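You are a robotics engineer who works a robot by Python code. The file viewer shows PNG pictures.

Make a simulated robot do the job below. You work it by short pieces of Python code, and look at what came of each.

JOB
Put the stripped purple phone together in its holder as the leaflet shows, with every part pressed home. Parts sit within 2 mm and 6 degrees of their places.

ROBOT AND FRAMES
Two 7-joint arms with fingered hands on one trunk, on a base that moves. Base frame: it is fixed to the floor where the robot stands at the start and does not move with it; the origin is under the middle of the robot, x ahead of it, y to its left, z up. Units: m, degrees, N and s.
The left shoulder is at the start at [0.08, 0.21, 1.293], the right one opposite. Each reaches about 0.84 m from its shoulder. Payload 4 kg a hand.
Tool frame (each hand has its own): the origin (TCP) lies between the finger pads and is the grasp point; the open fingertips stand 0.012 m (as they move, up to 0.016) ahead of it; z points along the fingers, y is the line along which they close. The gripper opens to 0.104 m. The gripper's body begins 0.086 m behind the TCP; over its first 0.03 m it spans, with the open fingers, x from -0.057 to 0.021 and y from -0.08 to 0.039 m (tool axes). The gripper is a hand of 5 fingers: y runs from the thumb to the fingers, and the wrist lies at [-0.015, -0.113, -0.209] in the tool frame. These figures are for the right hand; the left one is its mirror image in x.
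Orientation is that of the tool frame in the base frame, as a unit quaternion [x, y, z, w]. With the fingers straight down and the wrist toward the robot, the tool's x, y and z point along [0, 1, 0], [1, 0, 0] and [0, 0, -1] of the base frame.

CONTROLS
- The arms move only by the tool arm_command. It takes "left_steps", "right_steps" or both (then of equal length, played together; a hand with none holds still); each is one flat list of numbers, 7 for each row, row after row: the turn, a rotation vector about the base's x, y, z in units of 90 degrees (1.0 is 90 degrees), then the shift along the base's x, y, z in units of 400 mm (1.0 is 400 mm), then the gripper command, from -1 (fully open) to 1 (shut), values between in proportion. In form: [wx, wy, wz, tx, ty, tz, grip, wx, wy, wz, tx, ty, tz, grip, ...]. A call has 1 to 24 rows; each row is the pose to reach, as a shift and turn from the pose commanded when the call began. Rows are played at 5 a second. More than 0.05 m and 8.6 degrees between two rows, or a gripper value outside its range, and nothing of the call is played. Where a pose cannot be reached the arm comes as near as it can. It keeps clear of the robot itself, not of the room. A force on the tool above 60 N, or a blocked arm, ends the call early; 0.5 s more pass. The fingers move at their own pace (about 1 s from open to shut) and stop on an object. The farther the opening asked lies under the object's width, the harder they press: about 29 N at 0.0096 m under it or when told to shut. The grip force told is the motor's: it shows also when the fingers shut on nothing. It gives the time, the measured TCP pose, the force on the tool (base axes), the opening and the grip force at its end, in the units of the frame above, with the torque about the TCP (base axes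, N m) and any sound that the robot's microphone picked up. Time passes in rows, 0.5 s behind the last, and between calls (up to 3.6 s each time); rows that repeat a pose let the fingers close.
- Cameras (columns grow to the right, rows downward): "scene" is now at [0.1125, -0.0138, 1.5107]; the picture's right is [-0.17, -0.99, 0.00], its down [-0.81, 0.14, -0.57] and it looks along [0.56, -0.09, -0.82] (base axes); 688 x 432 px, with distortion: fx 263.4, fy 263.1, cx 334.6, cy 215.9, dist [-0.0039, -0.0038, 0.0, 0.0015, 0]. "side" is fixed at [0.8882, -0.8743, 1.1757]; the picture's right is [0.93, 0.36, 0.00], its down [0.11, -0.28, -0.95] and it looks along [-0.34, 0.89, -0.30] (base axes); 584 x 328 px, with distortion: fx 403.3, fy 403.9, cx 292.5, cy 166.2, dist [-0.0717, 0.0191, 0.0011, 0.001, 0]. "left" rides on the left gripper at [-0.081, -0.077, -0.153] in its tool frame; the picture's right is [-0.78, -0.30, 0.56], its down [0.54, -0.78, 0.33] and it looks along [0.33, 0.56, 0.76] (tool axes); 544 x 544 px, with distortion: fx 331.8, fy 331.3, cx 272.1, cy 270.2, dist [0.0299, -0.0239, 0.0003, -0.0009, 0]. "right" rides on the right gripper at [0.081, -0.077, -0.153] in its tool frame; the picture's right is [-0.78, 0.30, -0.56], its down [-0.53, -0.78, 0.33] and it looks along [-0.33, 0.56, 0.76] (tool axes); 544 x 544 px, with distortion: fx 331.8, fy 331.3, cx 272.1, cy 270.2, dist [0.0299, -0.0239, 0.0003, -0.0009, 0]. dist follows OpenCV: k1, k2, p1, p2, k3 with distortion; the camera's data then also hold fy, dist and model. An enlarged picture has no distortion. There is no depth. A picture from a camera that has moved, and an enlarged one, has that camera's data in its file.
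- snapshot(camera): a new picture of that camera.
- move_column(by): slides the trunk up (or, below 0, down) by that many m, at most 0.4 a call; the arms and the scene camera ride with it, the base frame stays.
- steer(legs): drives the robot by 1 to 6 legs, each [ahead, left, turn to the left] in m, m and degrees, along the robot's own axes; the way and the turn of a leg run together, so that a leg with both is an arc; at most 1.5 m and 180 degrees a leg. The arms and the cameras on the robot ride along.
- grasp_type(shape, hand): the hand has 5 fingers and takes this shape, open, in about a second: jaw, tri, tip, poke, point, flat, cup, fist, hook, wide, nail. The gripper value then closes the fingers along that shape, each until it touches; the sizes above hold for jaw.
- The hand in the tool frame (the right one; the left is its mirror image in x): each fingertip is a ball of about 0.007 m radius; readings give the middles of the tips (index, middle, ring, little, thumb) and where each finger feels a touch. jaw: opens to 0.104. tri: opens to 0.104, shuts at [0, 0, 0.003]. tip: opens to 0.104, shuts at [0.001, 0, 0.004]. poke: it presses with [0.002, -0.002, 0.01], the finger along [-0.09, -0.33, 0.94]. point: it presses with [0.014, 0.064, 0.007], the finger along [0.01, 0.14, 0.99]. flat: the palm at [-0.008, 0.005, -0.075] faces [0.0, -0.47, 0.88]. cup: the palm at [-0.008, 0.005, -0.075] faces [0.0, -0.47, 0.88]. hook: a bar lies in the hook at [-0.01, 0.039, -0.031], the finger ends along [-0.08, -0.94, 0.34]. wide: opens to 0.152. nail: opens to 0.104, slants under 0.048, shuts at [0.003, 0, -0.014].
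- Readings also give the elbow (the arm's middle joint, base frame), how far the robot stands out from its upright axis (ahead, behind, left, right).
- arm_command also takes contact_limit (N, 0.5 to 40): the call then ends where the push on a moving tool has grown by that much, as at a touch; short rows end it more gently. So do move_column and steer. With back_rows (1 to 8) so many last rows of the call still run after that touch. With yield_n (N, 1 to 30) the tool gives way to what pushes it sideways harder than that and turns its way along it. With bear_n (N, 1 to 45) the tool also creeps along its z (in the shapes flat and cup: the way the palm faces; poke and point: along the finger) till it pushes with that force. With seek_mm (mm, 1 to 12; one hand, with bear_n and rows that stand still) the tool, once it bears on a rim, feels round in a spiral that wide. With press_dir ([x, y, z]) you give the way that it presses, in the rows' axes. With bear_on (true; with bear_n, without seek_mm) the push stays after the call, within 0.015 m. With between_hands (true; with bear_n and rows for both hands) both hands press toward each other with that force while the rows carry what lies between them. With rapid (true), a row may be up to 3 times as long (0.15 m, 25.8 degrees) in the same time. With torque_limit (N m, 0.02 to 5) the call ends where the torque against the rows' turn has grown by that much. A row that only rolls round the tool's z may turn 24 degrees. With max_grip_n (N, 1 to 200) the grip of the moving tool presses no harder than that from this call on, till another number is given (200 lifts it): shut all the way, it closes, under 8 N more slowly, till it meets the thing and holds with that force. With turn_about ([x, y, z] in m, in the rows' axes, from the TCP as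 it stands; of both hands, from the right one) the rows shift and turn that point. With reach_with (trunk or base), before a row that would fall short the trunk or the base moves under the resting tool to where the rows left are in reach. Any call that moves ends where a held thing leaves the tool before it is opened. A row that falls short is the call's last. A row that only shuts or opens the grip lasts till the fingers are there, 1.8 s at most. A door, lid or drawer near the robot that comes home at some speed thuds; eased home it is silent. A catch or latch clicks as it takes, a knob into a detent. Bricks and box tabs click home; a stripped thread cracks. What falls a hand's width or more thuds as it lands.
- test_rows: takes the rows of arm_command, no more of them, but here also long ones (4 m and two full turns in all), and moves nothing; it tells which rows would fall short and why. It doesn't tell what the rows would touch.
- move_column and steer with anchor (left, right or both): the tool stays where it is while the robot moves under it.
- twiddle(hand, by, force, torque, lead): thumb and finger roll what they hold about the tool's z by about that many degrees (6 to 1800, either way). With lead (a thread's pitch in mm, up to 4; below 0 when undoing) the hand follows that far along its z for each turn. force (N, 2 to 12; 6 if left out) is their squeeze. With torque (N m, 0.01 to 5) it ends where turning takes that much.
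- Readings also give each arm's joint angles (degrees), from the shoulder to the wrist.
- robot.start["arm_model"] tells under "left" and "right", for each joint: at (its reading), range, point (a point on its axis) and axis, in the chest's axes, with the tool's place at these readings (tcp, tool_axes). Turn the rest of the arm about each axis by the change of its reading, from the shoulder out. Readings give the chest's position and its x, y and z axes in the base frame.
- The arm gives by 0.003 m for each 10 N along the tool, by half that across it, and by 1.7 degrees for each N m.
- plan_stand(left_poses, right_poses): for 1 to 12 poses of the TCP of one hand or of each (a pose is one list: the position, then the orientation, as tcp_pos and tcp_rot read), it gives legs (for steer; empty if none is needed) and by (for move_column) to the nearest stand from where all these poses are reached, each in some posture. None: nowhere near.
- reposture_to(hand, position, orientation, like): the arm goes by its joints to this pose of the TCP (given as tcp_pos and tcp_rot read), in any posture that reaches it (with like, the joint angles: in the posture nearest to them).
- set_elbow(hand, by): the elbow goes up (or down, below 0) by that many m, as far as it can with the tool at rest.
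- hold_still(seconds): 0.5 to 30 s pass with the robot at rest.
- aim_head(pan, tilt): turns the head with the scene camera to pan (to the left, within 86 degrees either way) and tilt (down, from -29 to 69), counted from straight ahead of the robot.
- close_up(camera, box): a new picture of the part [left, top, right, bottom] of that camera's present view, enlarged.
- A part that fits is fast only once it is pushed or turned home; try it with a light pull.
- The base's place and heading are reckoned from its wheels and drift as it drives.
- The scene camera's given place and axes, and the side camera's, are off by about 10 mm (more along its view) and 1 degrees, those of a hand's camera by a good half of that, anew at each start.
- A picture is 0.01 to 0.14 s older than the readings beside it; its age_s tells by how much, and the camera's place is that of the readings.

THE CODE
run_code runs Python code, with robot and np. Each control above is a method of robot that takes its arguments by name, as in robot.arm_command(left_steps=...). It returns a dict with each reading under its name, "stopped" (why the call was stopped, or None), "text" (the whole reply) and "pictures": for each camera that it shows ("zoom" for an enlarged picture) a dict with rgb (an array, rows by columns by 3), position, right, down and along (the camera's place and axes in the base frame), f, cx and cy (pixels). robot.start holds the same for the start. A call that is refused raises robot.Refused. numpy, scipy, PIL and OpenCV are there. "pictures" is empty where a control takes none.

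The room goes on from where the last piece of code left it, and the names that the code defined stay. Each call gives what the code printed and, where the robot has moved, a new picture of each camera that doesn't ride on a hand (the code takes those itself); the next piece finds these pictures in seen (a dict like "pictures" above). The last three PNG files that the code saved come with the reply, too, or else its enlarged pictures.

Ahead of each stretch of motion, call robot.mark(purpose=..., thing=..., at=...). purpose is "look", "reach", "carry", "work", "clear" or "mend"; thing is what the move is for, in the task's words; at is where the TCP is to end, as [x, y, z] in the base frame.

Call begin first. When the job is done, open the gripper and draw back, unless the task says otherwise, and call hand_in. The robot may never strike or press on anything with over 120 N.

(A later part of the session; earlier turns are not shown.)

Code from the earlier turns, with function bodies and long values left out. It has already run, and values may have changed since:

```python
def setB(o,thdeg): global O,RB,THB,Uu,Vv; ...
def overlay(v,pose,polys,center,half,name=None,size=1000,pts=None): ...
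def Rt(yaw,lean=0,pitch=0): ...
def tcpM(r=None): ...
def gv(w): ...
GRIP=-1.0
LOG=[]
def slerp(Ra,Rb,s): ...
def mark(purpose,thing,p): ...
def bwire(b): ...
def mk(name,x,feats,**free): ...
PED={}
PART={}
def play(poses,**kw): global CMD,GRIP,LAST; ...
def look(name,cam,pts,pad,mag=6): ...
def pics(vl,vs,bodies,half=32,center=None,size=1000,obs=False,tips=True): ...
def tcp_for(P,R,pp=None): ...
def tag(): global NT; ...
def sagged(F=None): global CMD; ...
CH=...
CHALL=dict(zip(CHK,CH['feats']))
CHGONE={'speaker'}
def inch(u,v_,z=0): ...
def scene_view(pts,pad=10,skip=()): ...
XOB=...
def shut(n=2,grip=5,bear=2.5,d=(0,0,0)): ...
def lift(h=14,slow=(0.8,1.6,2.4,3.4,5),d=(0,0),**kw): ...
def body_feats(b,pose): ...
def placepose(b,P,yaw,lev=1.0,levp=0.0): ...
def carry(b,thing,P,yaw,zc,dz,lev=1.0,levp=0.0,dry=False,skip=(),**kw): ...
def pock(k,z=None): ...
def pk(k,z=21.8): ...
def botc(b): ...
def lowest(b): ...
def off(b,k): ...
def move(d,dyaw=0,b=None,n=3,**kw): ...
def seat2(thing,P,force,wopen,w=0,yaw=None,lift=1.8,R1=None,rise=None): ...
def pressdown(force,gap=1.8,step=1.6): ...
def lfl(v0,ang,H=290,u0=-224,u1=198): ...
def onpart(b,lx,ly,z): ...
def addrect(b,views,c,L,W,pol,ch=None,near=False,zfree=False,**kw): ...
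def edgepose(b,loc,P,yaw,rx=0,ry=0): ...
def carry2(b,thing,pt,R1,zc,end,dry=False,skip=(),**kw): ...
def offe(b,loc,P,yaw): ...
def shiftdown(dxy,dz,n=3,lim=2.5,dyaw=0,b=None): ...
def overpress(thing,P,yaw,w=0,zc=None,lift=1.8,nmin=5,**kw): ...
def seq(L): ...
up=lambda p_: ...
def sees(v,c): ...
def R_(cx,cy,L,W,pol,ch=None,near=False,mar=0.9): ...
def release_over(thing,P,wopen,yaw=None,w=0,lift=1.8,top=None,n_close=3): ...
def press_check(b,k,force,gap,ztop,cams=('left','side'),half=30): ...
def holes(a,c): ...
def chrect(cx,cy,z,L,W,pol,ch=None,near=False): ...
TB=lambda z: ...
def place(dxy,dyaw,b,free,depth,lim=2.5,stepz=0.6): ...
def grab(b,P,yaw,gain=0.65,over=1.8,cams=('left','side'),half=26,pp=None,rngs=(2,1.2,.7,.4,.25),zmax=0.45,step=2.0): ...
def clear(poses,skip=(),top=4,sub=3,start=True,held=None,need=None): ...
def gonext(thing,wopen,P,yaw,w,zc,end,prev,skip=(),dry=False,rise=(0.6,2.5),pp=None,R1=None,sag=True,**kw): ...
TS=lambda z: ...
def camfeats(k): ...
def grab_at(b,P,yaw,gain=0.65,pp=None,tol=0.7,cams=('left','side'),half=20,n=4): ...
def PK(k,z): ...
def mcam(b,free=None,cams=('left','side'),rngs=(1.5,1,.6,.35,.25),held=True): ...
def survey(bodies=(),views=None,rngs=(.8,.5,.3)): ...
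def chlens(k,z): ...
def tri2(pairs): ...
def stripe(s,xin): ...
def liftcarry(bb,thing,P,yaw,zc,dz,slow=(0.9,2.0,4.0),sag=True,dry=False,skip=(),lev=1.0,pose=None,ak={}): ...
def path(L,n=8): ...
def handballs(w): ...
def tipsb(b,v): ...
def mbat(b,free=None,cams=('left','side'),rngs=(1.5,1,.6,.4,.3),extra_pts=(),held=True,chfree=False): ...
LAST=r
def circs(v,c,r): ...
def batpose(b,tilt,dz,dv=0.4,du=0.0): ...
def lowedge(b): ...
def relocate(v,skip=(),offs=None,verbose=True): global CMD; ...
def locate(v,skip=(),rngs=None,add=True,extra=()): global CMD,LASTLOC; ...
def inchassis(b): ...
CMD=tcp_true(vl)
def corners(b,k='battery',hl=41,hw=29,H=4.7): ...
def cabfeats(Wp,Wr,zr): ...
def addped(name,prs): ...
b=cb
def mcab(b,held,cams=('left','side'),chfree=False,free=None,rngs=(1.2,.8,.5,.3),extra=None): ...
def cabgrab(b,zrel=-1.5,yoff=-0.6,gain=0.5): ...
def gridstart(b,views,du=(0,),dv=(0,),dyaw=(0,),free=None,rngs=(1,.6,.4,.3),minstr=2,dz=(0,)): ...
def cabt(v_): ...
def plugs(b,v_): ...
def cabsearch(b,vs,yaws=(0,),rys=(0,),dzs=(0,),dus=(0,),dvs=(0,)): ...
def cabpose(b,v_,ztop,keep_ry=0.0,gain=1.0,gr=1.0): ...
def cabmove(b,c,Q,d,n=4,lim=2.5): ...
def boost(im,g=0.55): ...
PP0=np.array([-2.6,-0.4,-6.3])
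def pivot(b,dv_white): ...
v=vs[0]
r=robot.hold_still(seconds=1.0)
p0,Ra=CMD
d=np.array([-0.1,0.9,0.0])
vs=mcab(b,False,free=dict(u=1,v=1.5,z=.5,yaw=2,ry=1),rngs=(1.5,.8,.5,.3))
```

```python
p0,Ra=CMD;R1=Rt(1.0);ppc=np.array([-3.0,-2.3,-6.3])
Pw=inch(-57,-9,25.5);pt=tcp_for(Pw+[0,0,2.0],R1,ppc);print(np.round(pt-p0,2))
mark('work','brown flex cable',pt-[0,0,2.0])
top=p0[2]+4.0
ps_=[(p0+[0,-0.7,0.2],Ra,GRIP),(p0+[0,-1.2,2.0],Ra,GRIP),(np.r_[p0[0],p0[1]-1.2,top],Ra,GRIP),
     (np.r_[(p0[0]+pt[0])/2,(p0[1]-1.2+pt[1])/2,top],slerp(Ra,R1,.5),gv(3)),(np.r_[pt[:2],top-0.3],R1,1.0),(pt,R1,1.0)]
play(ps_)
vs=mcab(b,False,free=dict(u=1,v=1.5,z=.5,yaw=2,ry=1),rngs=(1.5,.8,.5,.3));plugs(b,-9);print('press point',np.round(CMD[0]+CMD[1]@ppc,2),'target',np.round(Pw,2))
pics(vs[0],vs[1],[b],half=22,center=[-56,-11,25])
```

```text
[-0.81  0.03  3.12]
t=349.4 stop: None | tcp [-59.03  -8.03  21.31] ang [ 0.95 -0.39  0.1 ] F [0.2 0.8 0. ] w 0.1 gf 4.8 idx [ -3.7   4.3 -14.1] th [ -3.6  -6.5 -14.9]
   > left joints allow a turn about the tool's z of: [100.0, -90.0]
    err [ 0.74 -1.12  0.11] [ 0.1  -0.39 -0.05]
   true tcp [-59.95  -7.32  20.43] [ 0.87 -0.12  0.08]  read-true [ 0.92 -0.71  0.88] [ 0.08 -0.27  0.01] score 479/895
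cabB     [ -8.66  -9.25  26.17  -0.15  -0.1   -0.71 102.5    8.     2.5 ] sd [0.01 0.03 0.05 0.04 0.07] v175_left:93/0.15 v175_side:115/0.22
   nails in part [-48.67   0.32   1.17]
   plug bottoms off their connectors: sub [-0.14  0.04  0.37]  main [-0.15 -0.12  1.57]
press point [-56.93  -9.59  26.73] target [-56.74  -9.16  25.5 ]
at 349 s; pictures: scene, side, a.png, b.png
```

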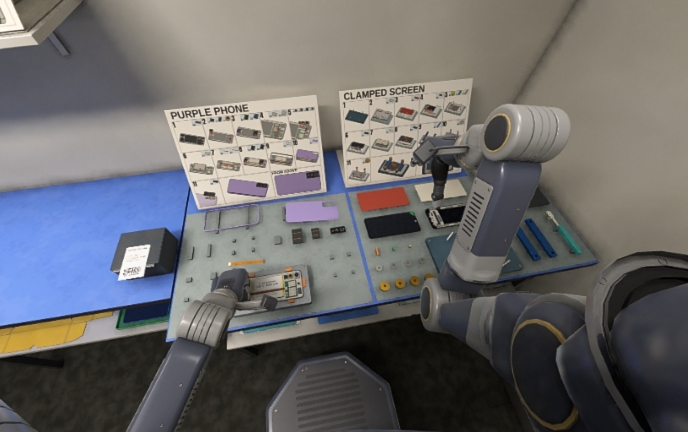

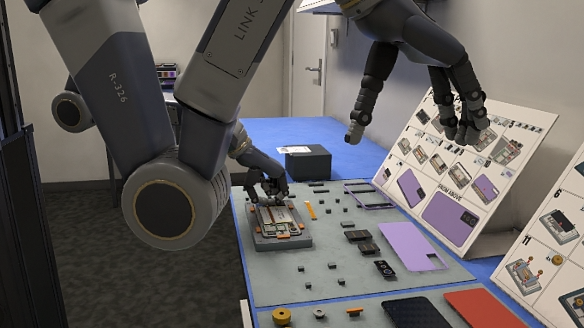

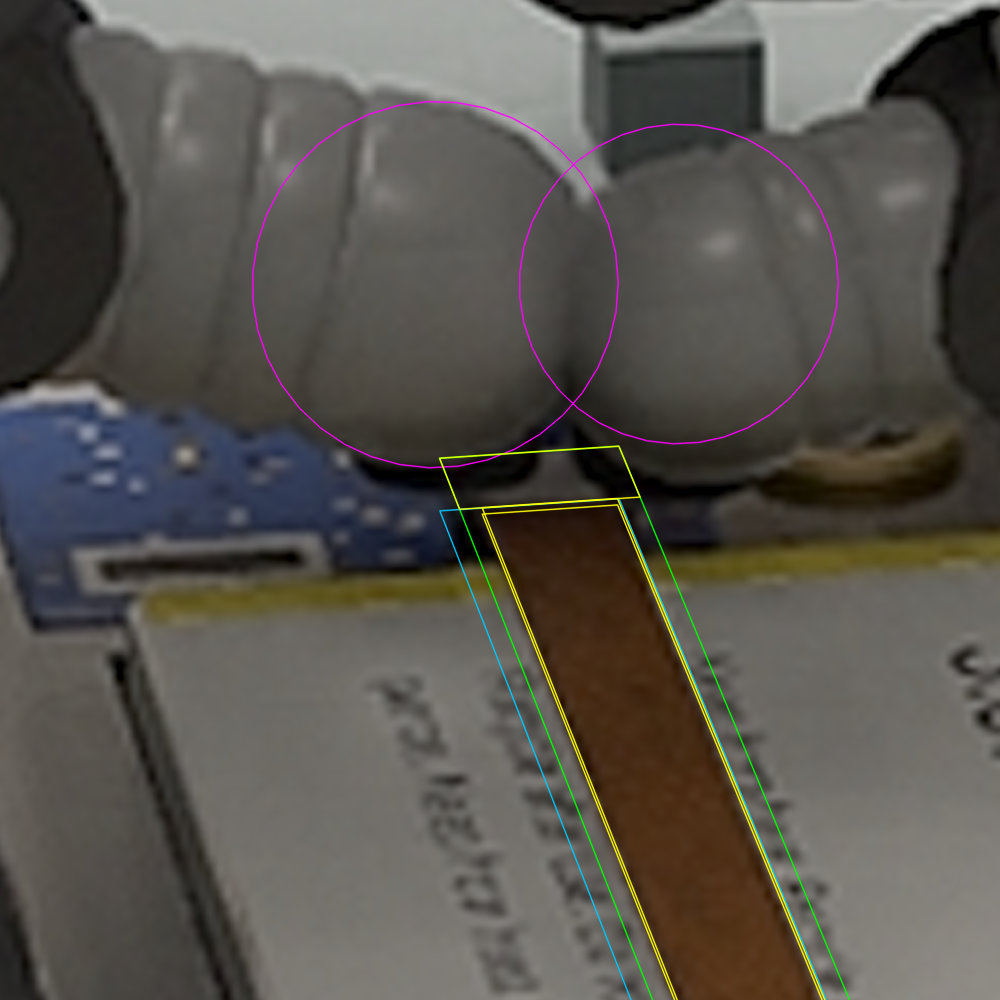

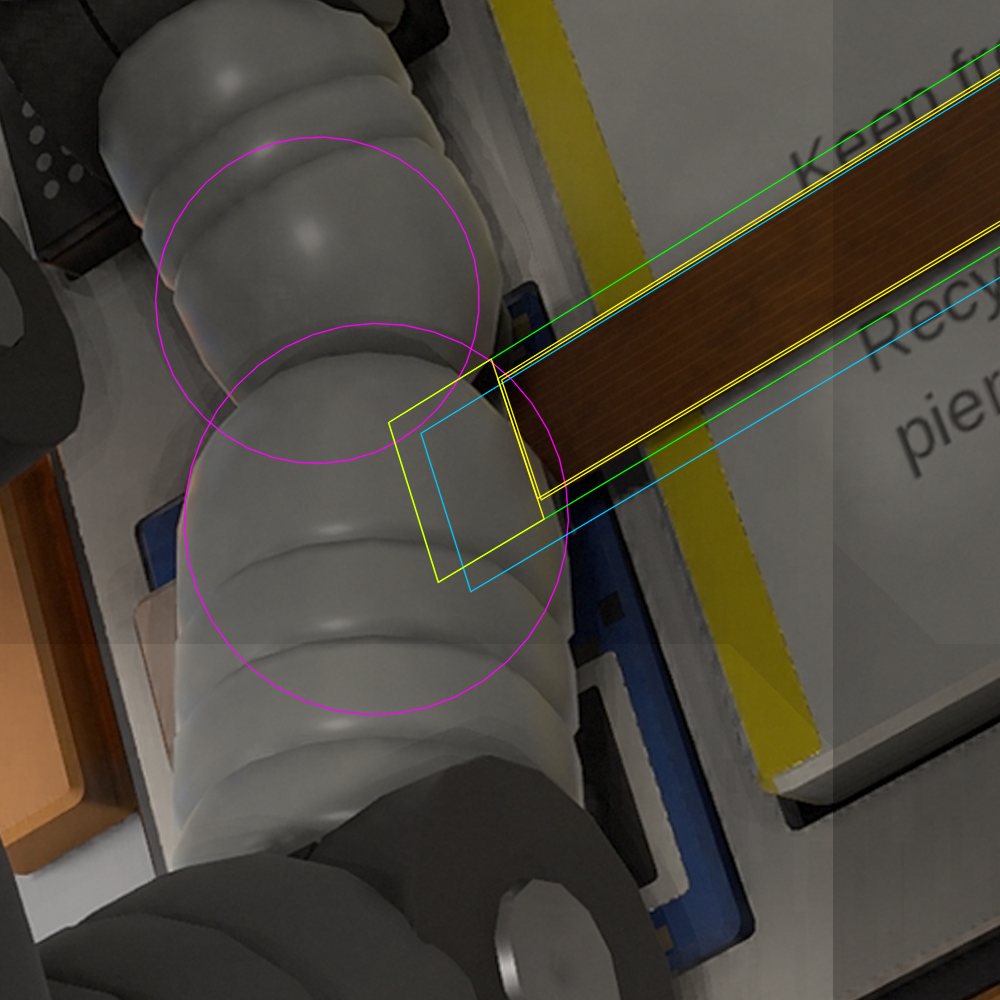

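```python
r=pressdown(7,gap=1.2,step=1.2)
print([l for l in r['text'].split('\n') if 'touch' in l or 'heard' in l])
cs=CMD
vs=mcab(b,False,free=dict(u=1,v=1.5,z=.7,yaw=2,ry=1.5),rngs=(1.5,.8,.5,.3),chfree=True);plugs(b,-9);print('press point',np.round(CMD[0]+CMD[1]@ppc,2))
pics(vs[0],vs[1],[b],half=22,center=[-56,-11,25])
overlay(vs[1],vs[1]['pose'],bwire(b),[38,-9,25],22,'c.png');None
```

```text
t=351.2 stop: stopped in row 6 (left hand): the force on the tool changed by as much as was asked; the commanded pose now lies on the row's line, as far along as the tool got | tcp [-59.11  -7.25  18.71] ang [ 0.95 -0.39  0.1 ] F [-0.4  0.4  1.5] w 0.1 gf 5.3 idx [ -5.3   2.3 -14.4] th [ -2.   -7.3 -16.2]
   > left joints allow a turn about the tool's z of: [100.0, -100.0]
   > stopped in row 6 (left hand): the force on the tool changed by as much as was asked; the commanded pose now lies on the row's line, as far along as the tool got
    err [0.84 0.07 5.48] [ 0.02 -0.27  0.08]
[]
   true tcp [-58.88  -7.16  18.64] [ 0.9  -0.17  0.11]  read-true [-0.23 -0.09  0.06] [ 0.05 -0.23 -0.02] score 453/880
   chassis [ 0.28 -0.2  21.85 -0.07]
cabB     [ -8.44  -9.2   25.84  -0.22  -0.1   -1.04 102.5    8.     2.5 ] sd [0.01 0.03 0.07 0.04 0.08] v176_left:91/0.23 v176_side:118/0.22
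   nails in part [-47.84   0.38  -0.  ]
   plug bottoms off their connectors: sub [ 0.09  0.1  -0.23]  main [ 0.08 -0.14  1.52]
press point [-55.86  -9.43  24.97]
at 351 s; pictures: scene, side, a.png, b.png, c.png
```

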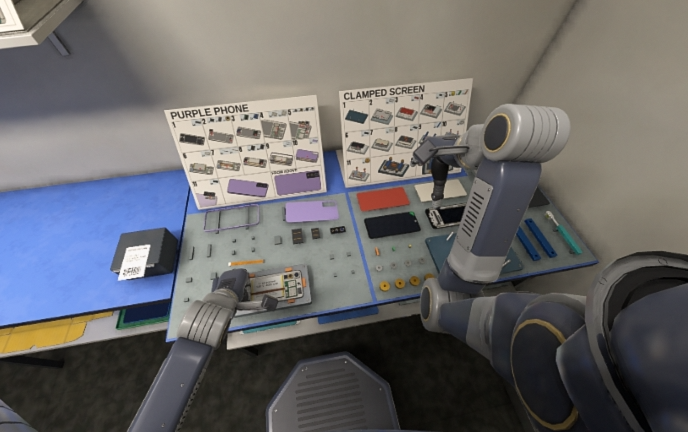

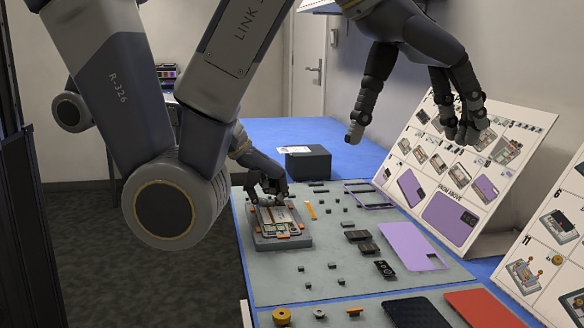

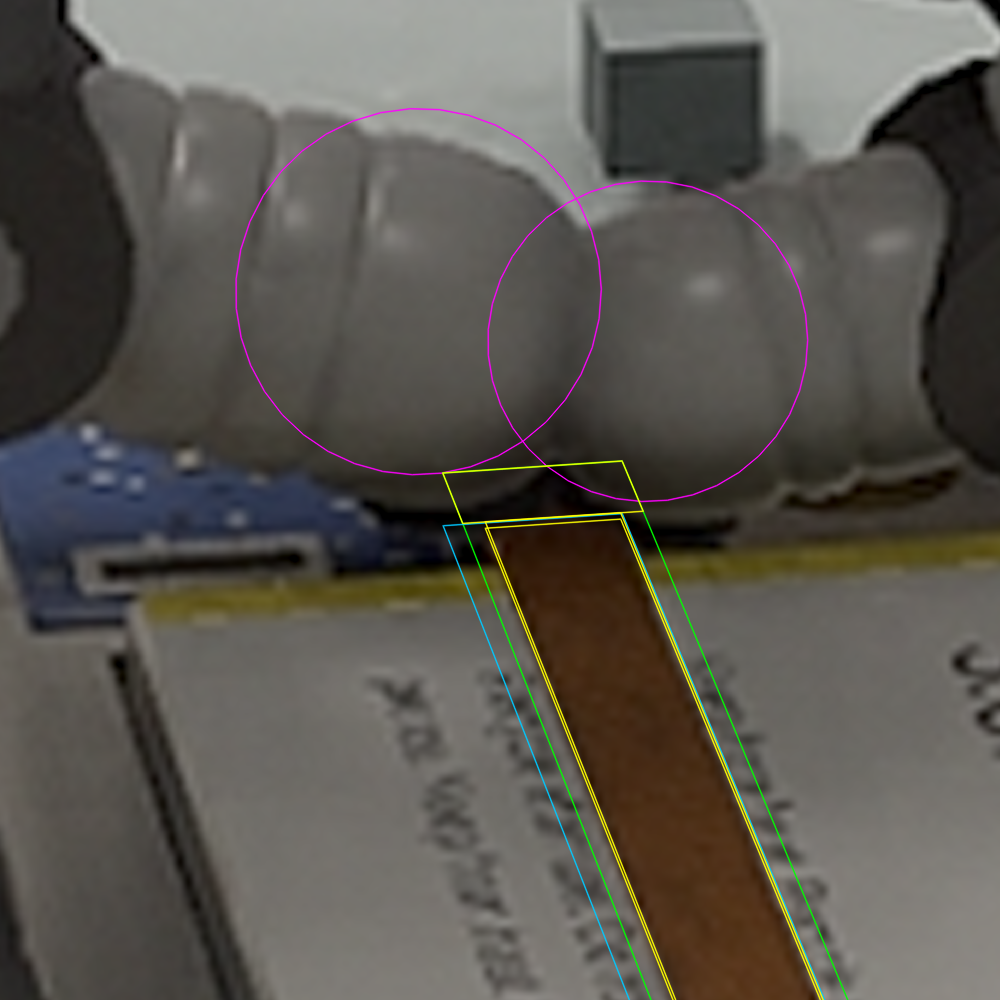

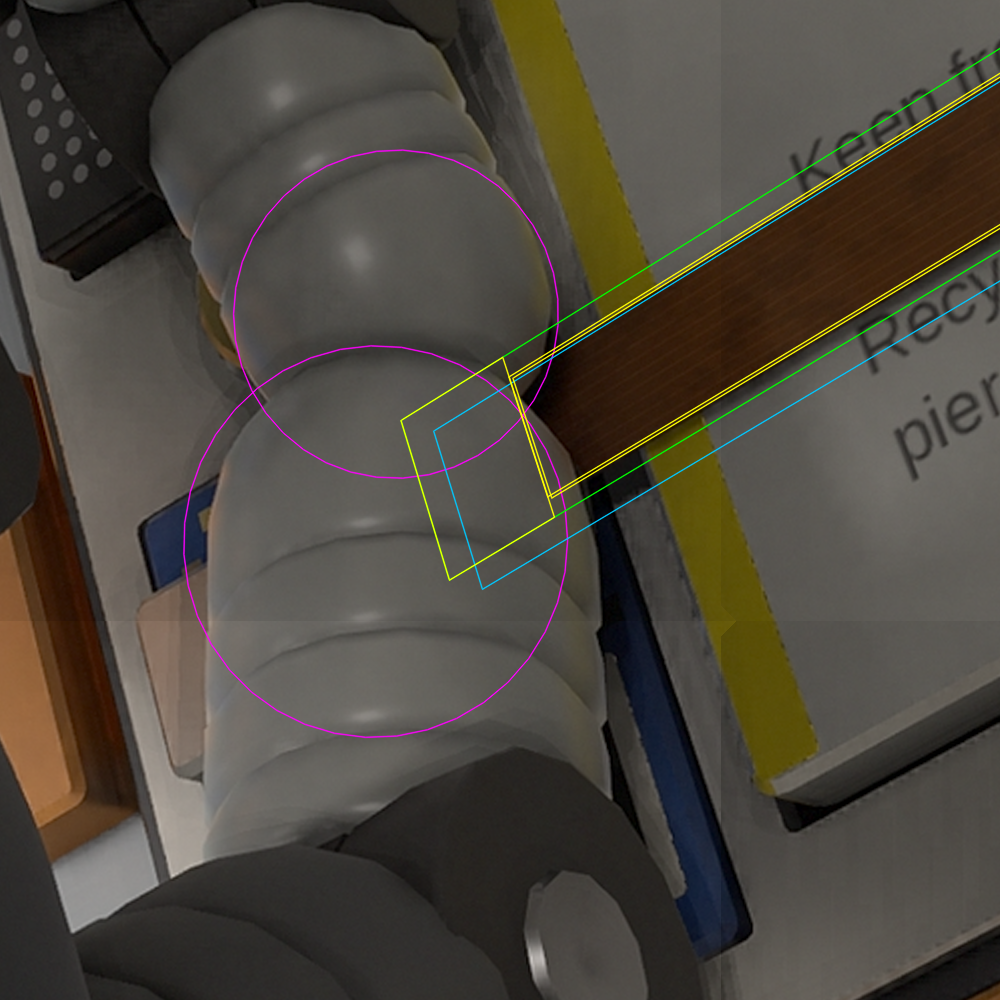

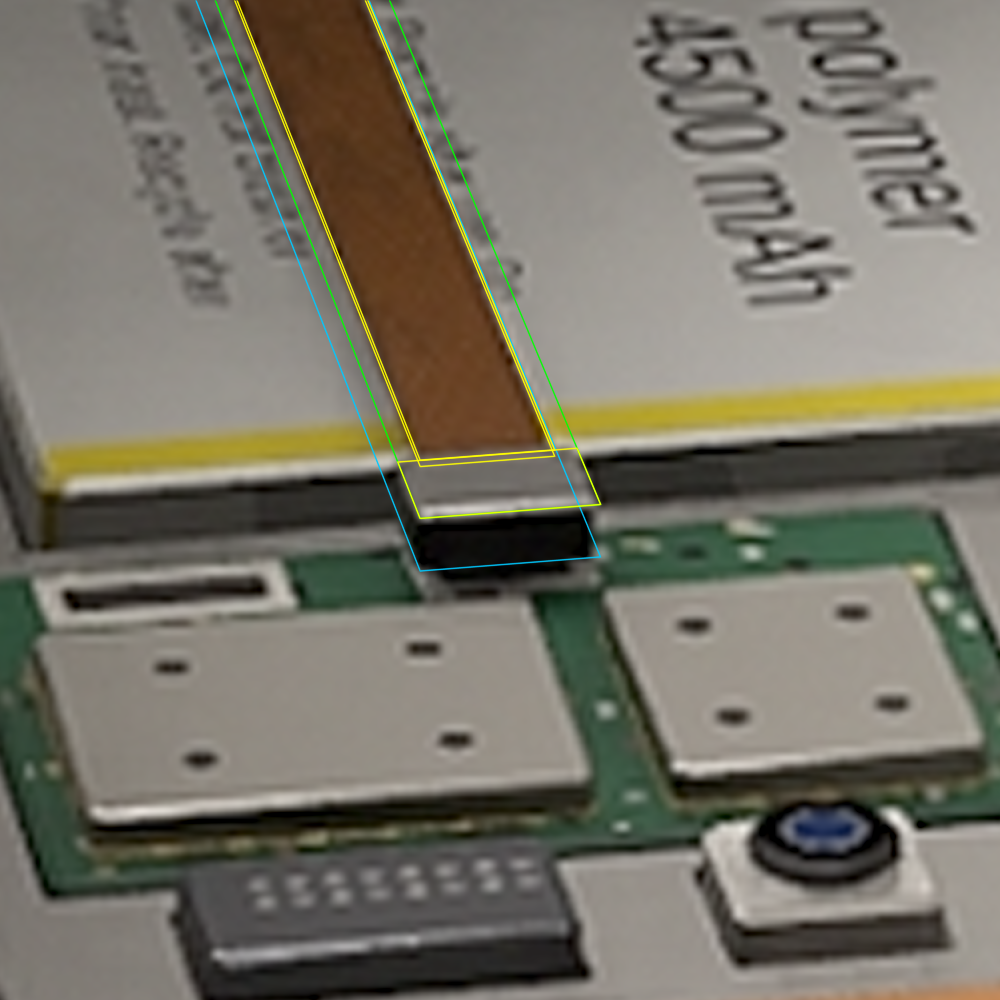

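```python
XOB['cabBP']=(*inch(-8.75,-9)[:2],0,102.5,8,0,26.5)
sagged([0,0,1.5])
Pg=inch(39.5,-9,26.7)
overpress('brown flex cable',Pg,0.5,zc=29.5,lift=2.0,nmin=7,a=0.12,b=0.85,up=0.3,dn=0.6)
vs=mcab(b,False,free=dict(u=1,v=1.5,z=.7,yaw=2,ry=1.5),rngs=(1.5,.8,.5,.3),extra=[inch(u_,v_,22) for u_ in(-20,85) for v_ in(-42,42)]);plugs(b,-9);print('press point',np.round(CMD[0]+CMD[1]@ppc,2),np.round(Pg,2))
pics(vs[0],vs[1],[b],half=22,center=[39,-9,25])
overlay(vs[1],vs[1]['pose'],bwire(b),[-57,-9,25],22,'c.png');None
```

```text
clear: cabBP -0.9(thumb@0.0), motorP 1.9(idx@0.0), subP 2.2(idx@0.0), batP 2.6(idx@0.0)  n=7
t=352.9 stop: None | tcp [35.99 -7.69 22.57] ang [ 0.44 -0.39  0.1 ] F [-0.3 -0.2 -0.1] w 0.1 gf 5.1 idx [ -5.3   2.3 -14.4] th [ -1.6  -6.8 -14.3]
   > left joints allow a turn about the tool's z of: [140.0, -80.0]
    err [-0.76 -0.72  0.17] [ 0.1  -0.39 -0.06]
   true tcp [36.55 -7.42 22.84] [ 0.39 -0.1   0.02]  read-true [-0.57 -0.26 -0.27] [ 0.05 -0.29  0.08] score 214/473
cabB     [ -8.32  -9.46  26.17   0.24  -0.1   -0.62 102.5    8.     2.5 ] sd [0.06 0.04 0.07 0.05 0.06] v177_left:18/0.25 v177_side:89/0.14
   nails in part [47.5   0.35  2.45]
   plug bottoms off their connectors: sub [ 0.19 -0.55  0.45]  main [ 0.18 -0.02  1.5 ]
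press point [39.56 -9.71 29.14] [39.77 -9.25 26.7 ]
at 353 s; pictures: scene, side, a.png, b.png, c.png
```

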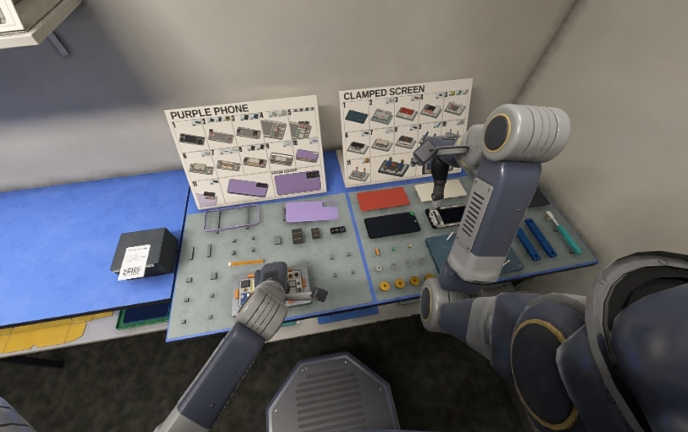

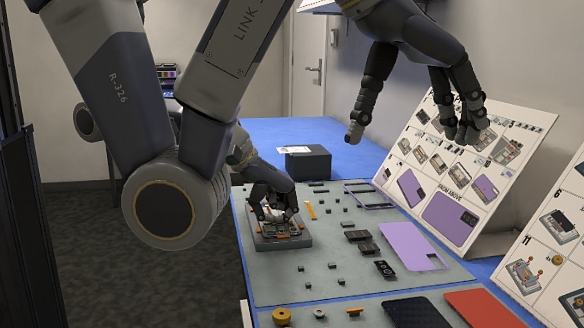

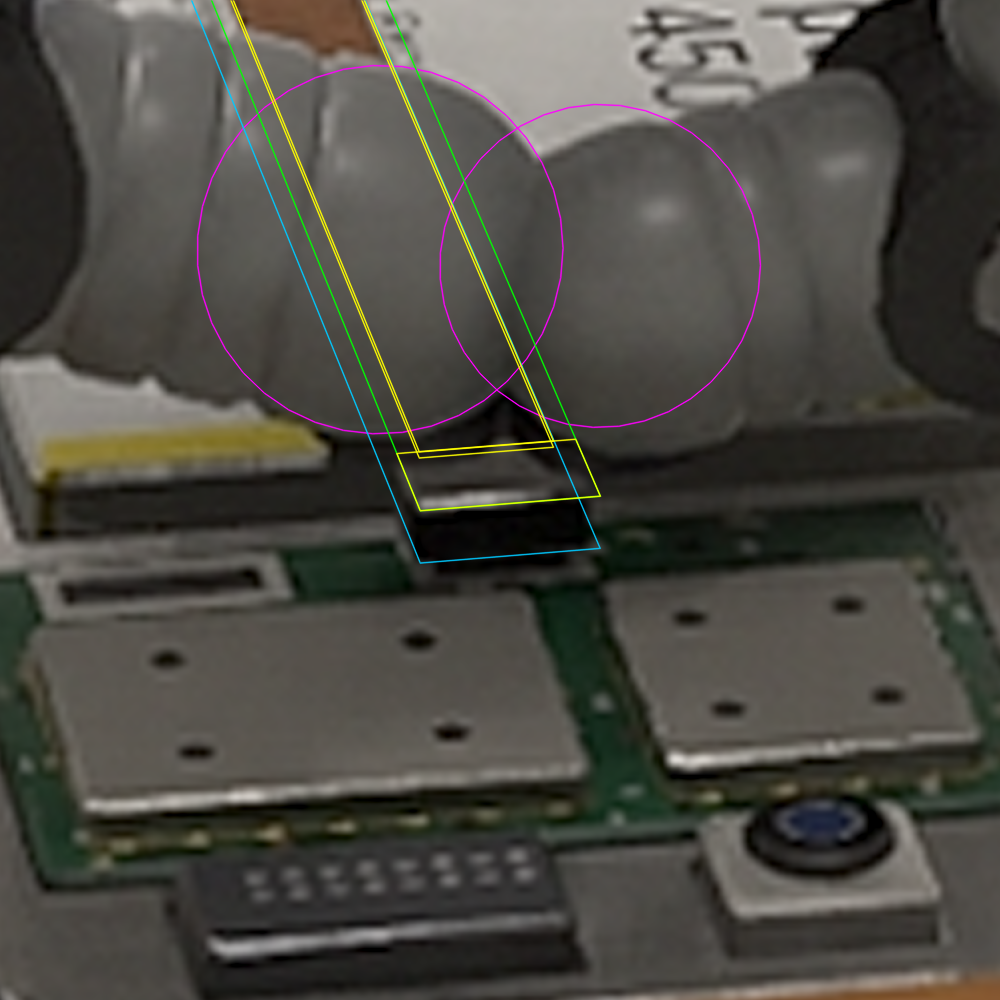

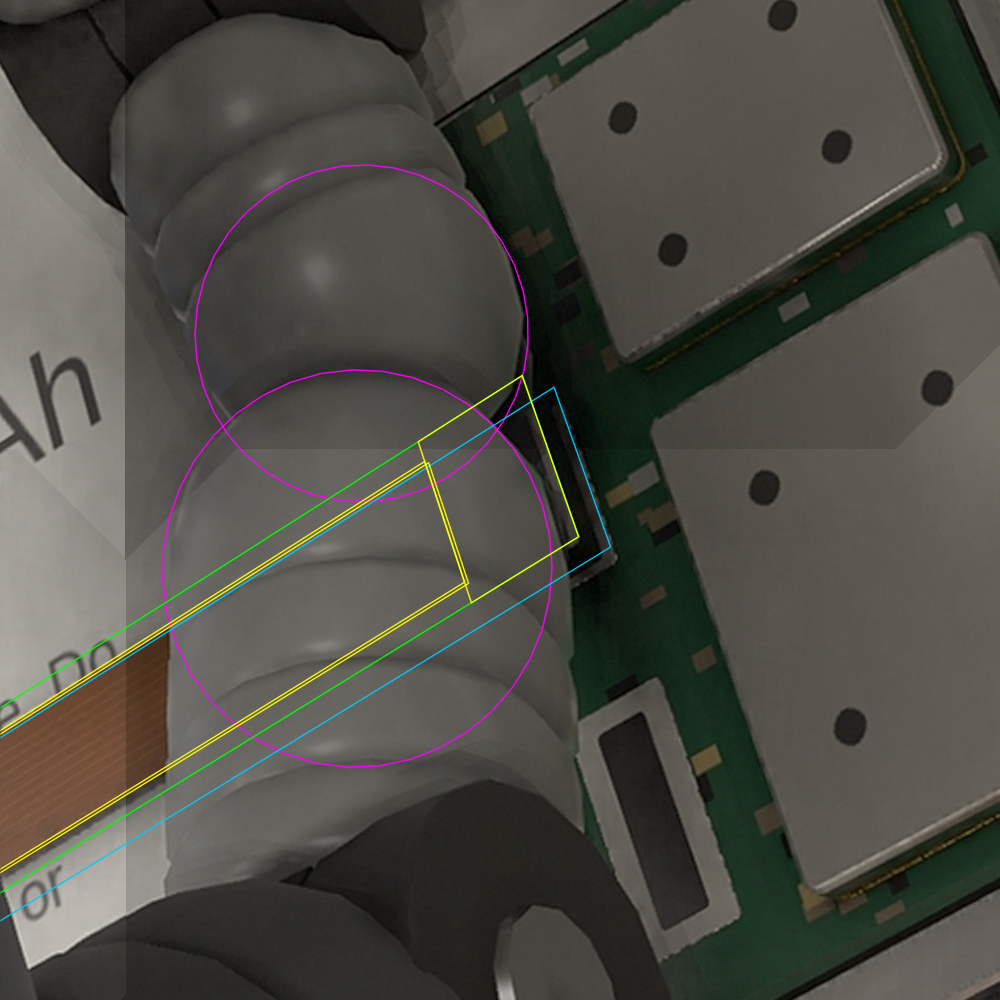

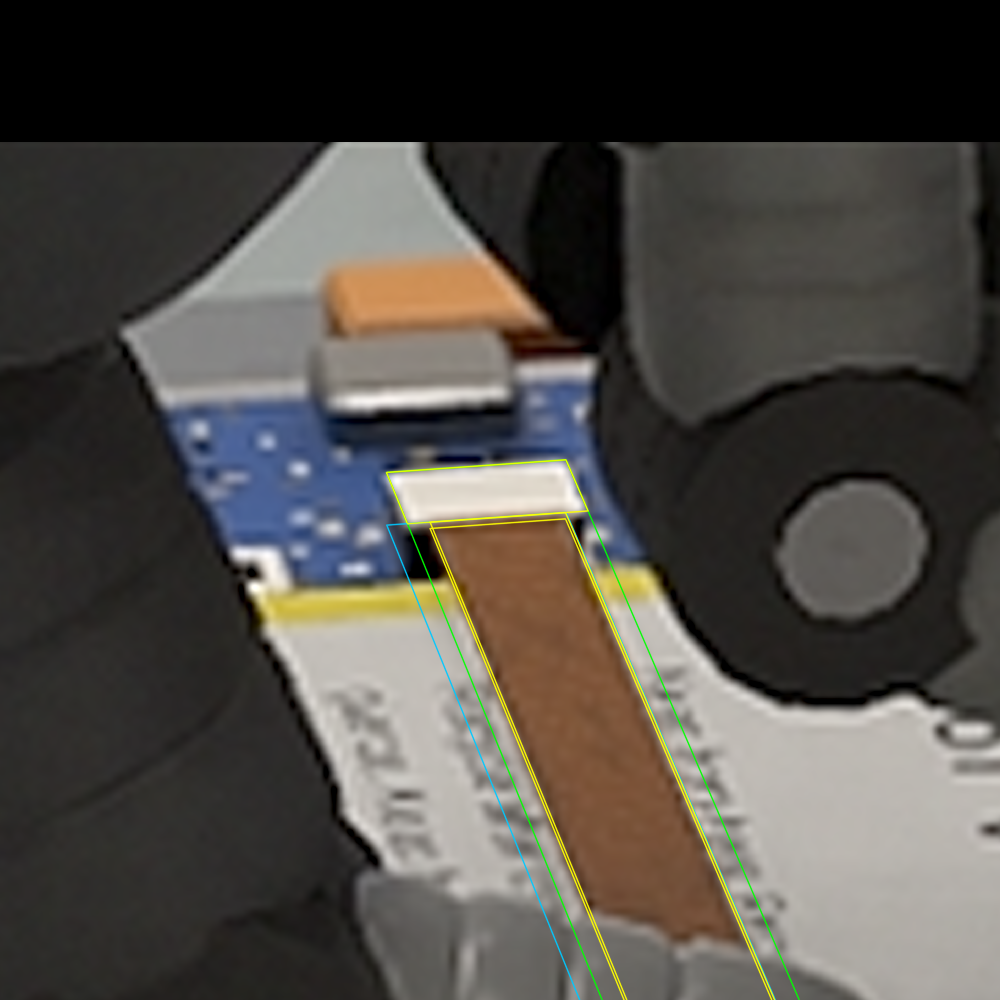

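```python
r=pressdown(8,gap=2.4,step=1.2)
print([l for l in r['text'].split('\n') if 'touch' in l or 'heard' in l])
ex2=[inch(u_,v_,22) for u_ in(-20,85) for v_ in(-42,42)]
vs=mcab(b,False,free=dict(u=.5,v=1.5,z=.7,yaw=2,ry=1.5),rngs=(1.5,.8,.5,.3),extra=ex2);plugs(b,-9);print('press point',np.round(CMD[0]+CMD[1]@ppc,2),np.round(Pg,2))
pics(vs[0],vs[1],[b],half=22,center=[39,-9,25])
overlay(vs[1],vs[1]['pose'],bwire(b),[-57,-9,25],22,'c.png');None
```

```text
t=355.1 stop: stopped in row 8 (left hand): the force on the tool changed by as much as was asked; the commanded pose now lies on the row's line, as far along as the tool got | tcp [35.6  -7.19 19.97] ang [ 0.44 -0.29  0.05] F [0.3 0.2 1.9] w 0.1 gf 5.3 idx [ -5.3   2.3 -14.4] th [ -2.1  -6.9 -16.8]
   > left joints allow a turn about the tool's z of: [140.0, -80.0]
   > heard: snap
   > stopped in row 8 (left hand): the force on the tool changed by as much as was asked; the commanded pose now lies on the row's line, as far along as the tool got
    err [-0.95  0.24  6.73] [ 0.02 -0.19  0.05]
['heard: snap']
   true tcp [36.23 -6.92 18.76] [ 0.5  -0.17  0.04]  read-true [-0.63 -0.27  1.21] [-0.06 -0.13  0.01] score 203/462
cabB     [ -8.65  -9.25  26.06  -0.38  -0.1   -0.67 102.5    8.     2.5 ] sd [0.44 0.09 0.21 0.07 0.09] v178_left:11/0.11 v178_side:81/0.16
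   nails in part [47.45  1.17 -1.55]
   plug bottoms off their connectors: sub [-0.14  0.18  0.29]  main [-0.14 -0.33  1.42]
press point [39.23 -9.2  25.07] [39.77 -9.25 26.7 ]
at 355 s; pictures: scene, side, a.png, b.png, c.png
```

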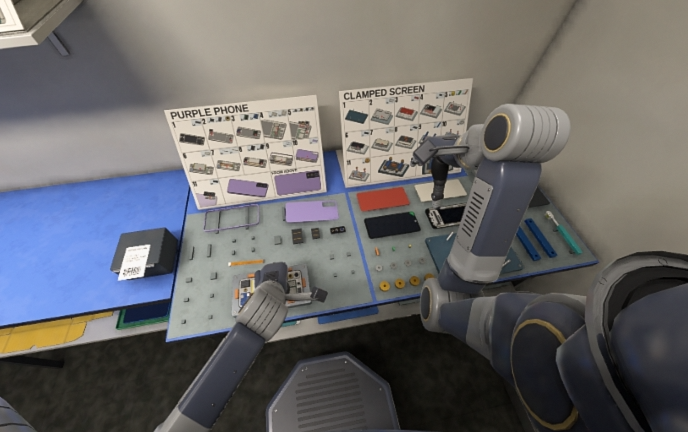

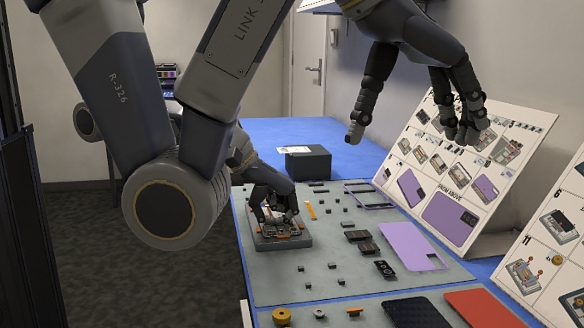

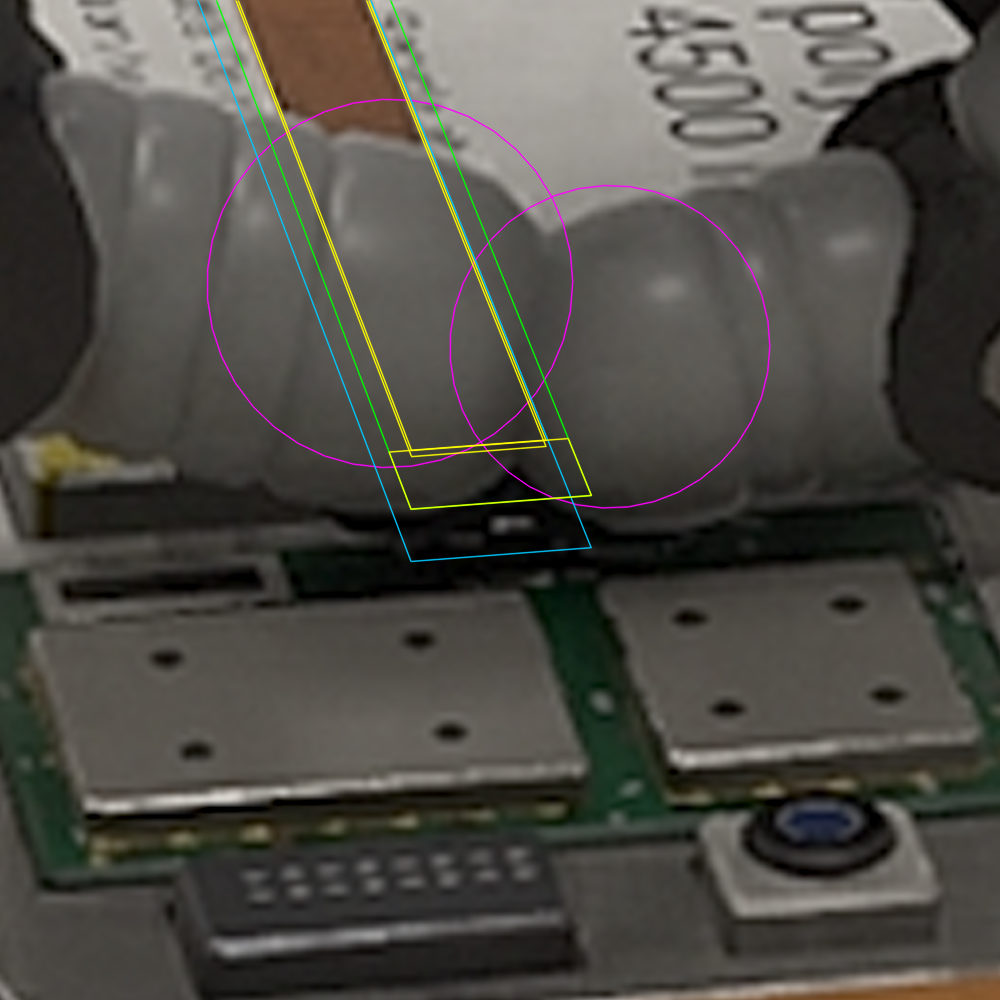

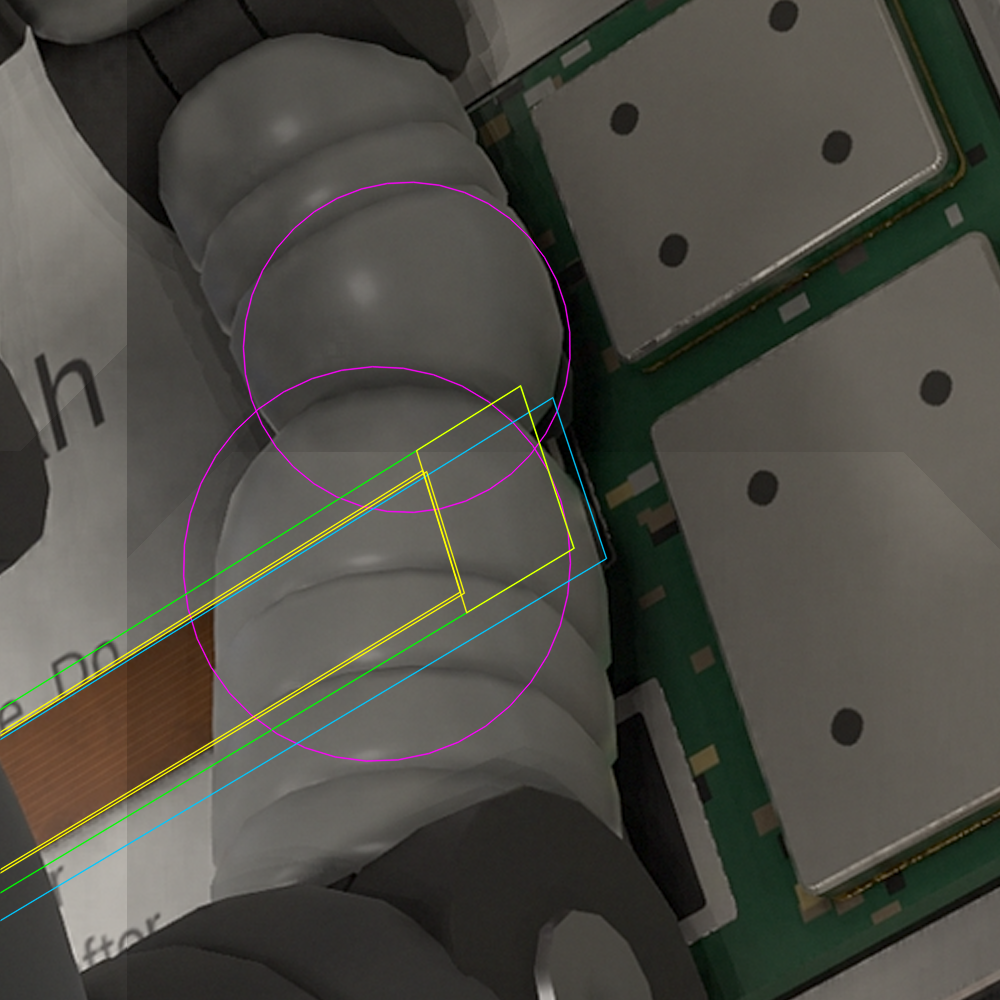

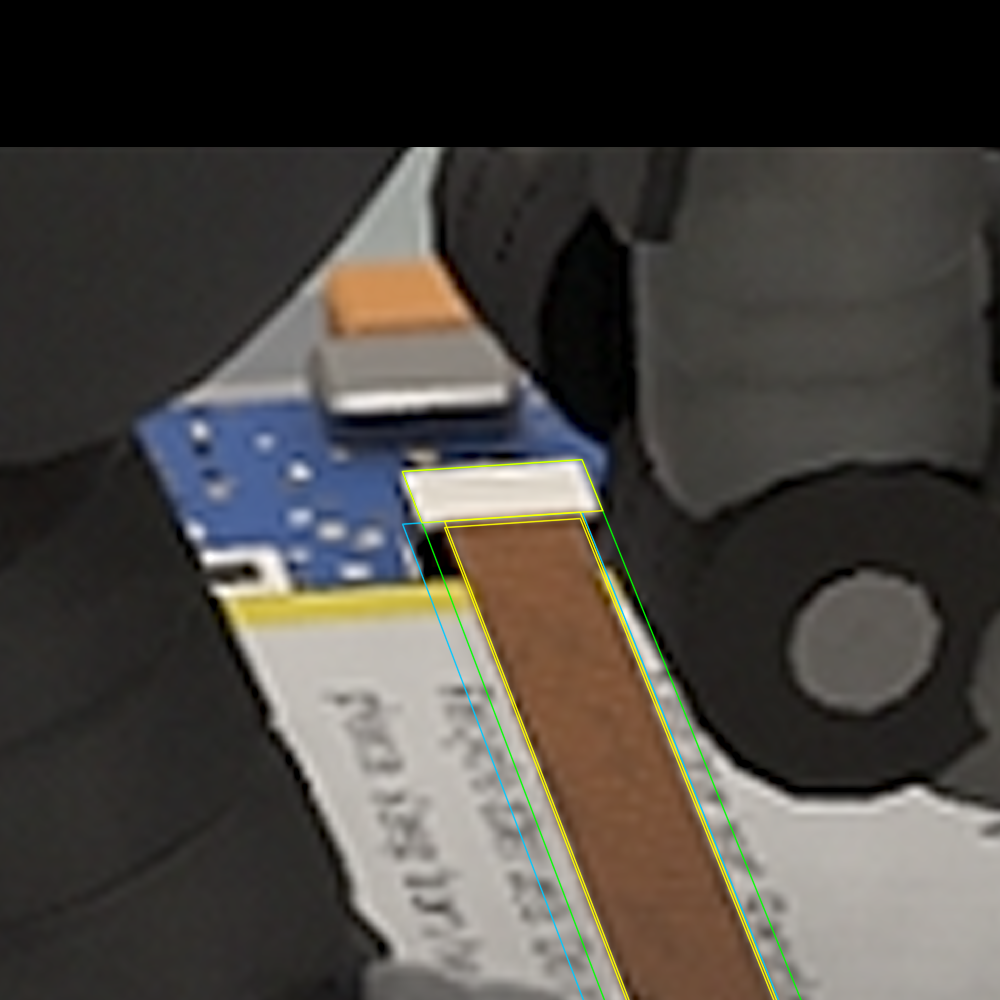

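```python
CMDsave=CMD
b['x']=cabt(-9)[:2]+[25.5,CH['x'][3],0,0,102.5,8,2.5];b['x']=[float(a) for a in b['x']];b['gone']=True;CABB=b
CHGONE|={'cMn','cMni','cSn','cSni'};XOB['cabBP']=(*inch(-8.75,-9)[:2],0,102.5,8,0,25.6)
co=mk('cabO',[-67,93,3.0,-3.5,0,0,102.5,11,2.5],cabfeats(11,9,-0.3));PART['cabO']=co;co['gone']=True
box=[[-125,80,0],[-125,110,0],[-10,75,0],[-10,105,0]]
vsd=look(tag()+'_side','side',box,10);vsc=scene_view(box+[[-160,150,0],[0,160,0],[-200,20,0]],10,skip=['cabO'])
print(gridstart(co,[vsd,vsc],du=(-2,0,2),dv=(-2,0,2),dyaw=(-1,0,1),free=dict(u=2,v=2,z=.5,yaw=2)))
overlay(vsd,vsd['pose'],bwire(co),co['x'][:3],45,'a.png');overlay(vsc,vsc['pose'],bwire(co),co['x'][:3],65,'b.png')
print({k:np.round(p['x'],1).tolist() for k,p in PED.items()})
```

```text
view v180_scene [-2.28 -0.7   1.   -0.08 -0.09 -0.1 ] sd [0.27 0.33 0.26 0.03 0.02 0.01] inl 841/876 med 0.15
cabO     [-67.12  92.69   2.78  -4.22   0.     0.   102.5   11.     2.5 ] sd [0.05 0.03 0.05 0.04] v179_side:159/0.09 v180_scene:159/0.11
277.82899242839164
{'pA': [-224.6, 150.1, 6.3, 0.0, 0.0, 0.0, 7.7, 40.5, 7.0], 'pB': [-175.5, 150.1, 6.4, 0.0, 0.0, 0.0, 7.8, 40.5, 7.0], 'pC': [-104.8, 170.0, 9.2, 0.0, 0.0, 0.0, 7.9, 7.9, 9.0], 'pD': [-104.8, 131.0, 9.2, 0.0, 0.0, 0.0, 7.9, 9.0, 9.0], 'pE': [-48.8, 170.0, 9.2, 0.0, 0.0, 0.0, 7.9, 8.0, 9.0], 'pF': [-48.8, 130.0, 9.3, 0.0, 0.0, 0.0, 7.9, 11.0, 9.0], 'pG': [23.0, 150.0, 6.5, 0.0, 0.0, 0.0, 17.9, 26.3, 7.0], 'pH': [-222.0, 68.0, 6.5, 0.0, 0.0, 0.0, 14.2, 11.1, 7.0], 'pI': [-157.1, 67.9, 6.6, 0.0, 0.0, 0.0, 14.1, 18.4, 7.0], 'pJ': [-222.1, 13.0, 6.5, 0.0, 0.0, 0.0, 10.5, 8.2, 7.0], 'pK': [222.8, 68.0, 6.6, 0.0, 0.0, 0.0, 9.5, 9.6, 7.0], 'pL': [48.0, 242.1, 7.7, 0.0, 0.0, 0.0, 7.9, 49.9, 7.0], 'pM': [172.9, 13.0, 6.8, 0.0, 0.0, 0.0, 7.6, 9.6, 7.0], 'pN':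 [172.9, 68.0, 6.7, 0.0, 0.0, 0.0, 10.4, 13.2, 7.0], 'pO': [222.9, 13.0, 6.8, 0.0, 0.0, 0.0, 7.7, 8.0, 7.0]}
at 355 s; pictures: a.png, b.png
```

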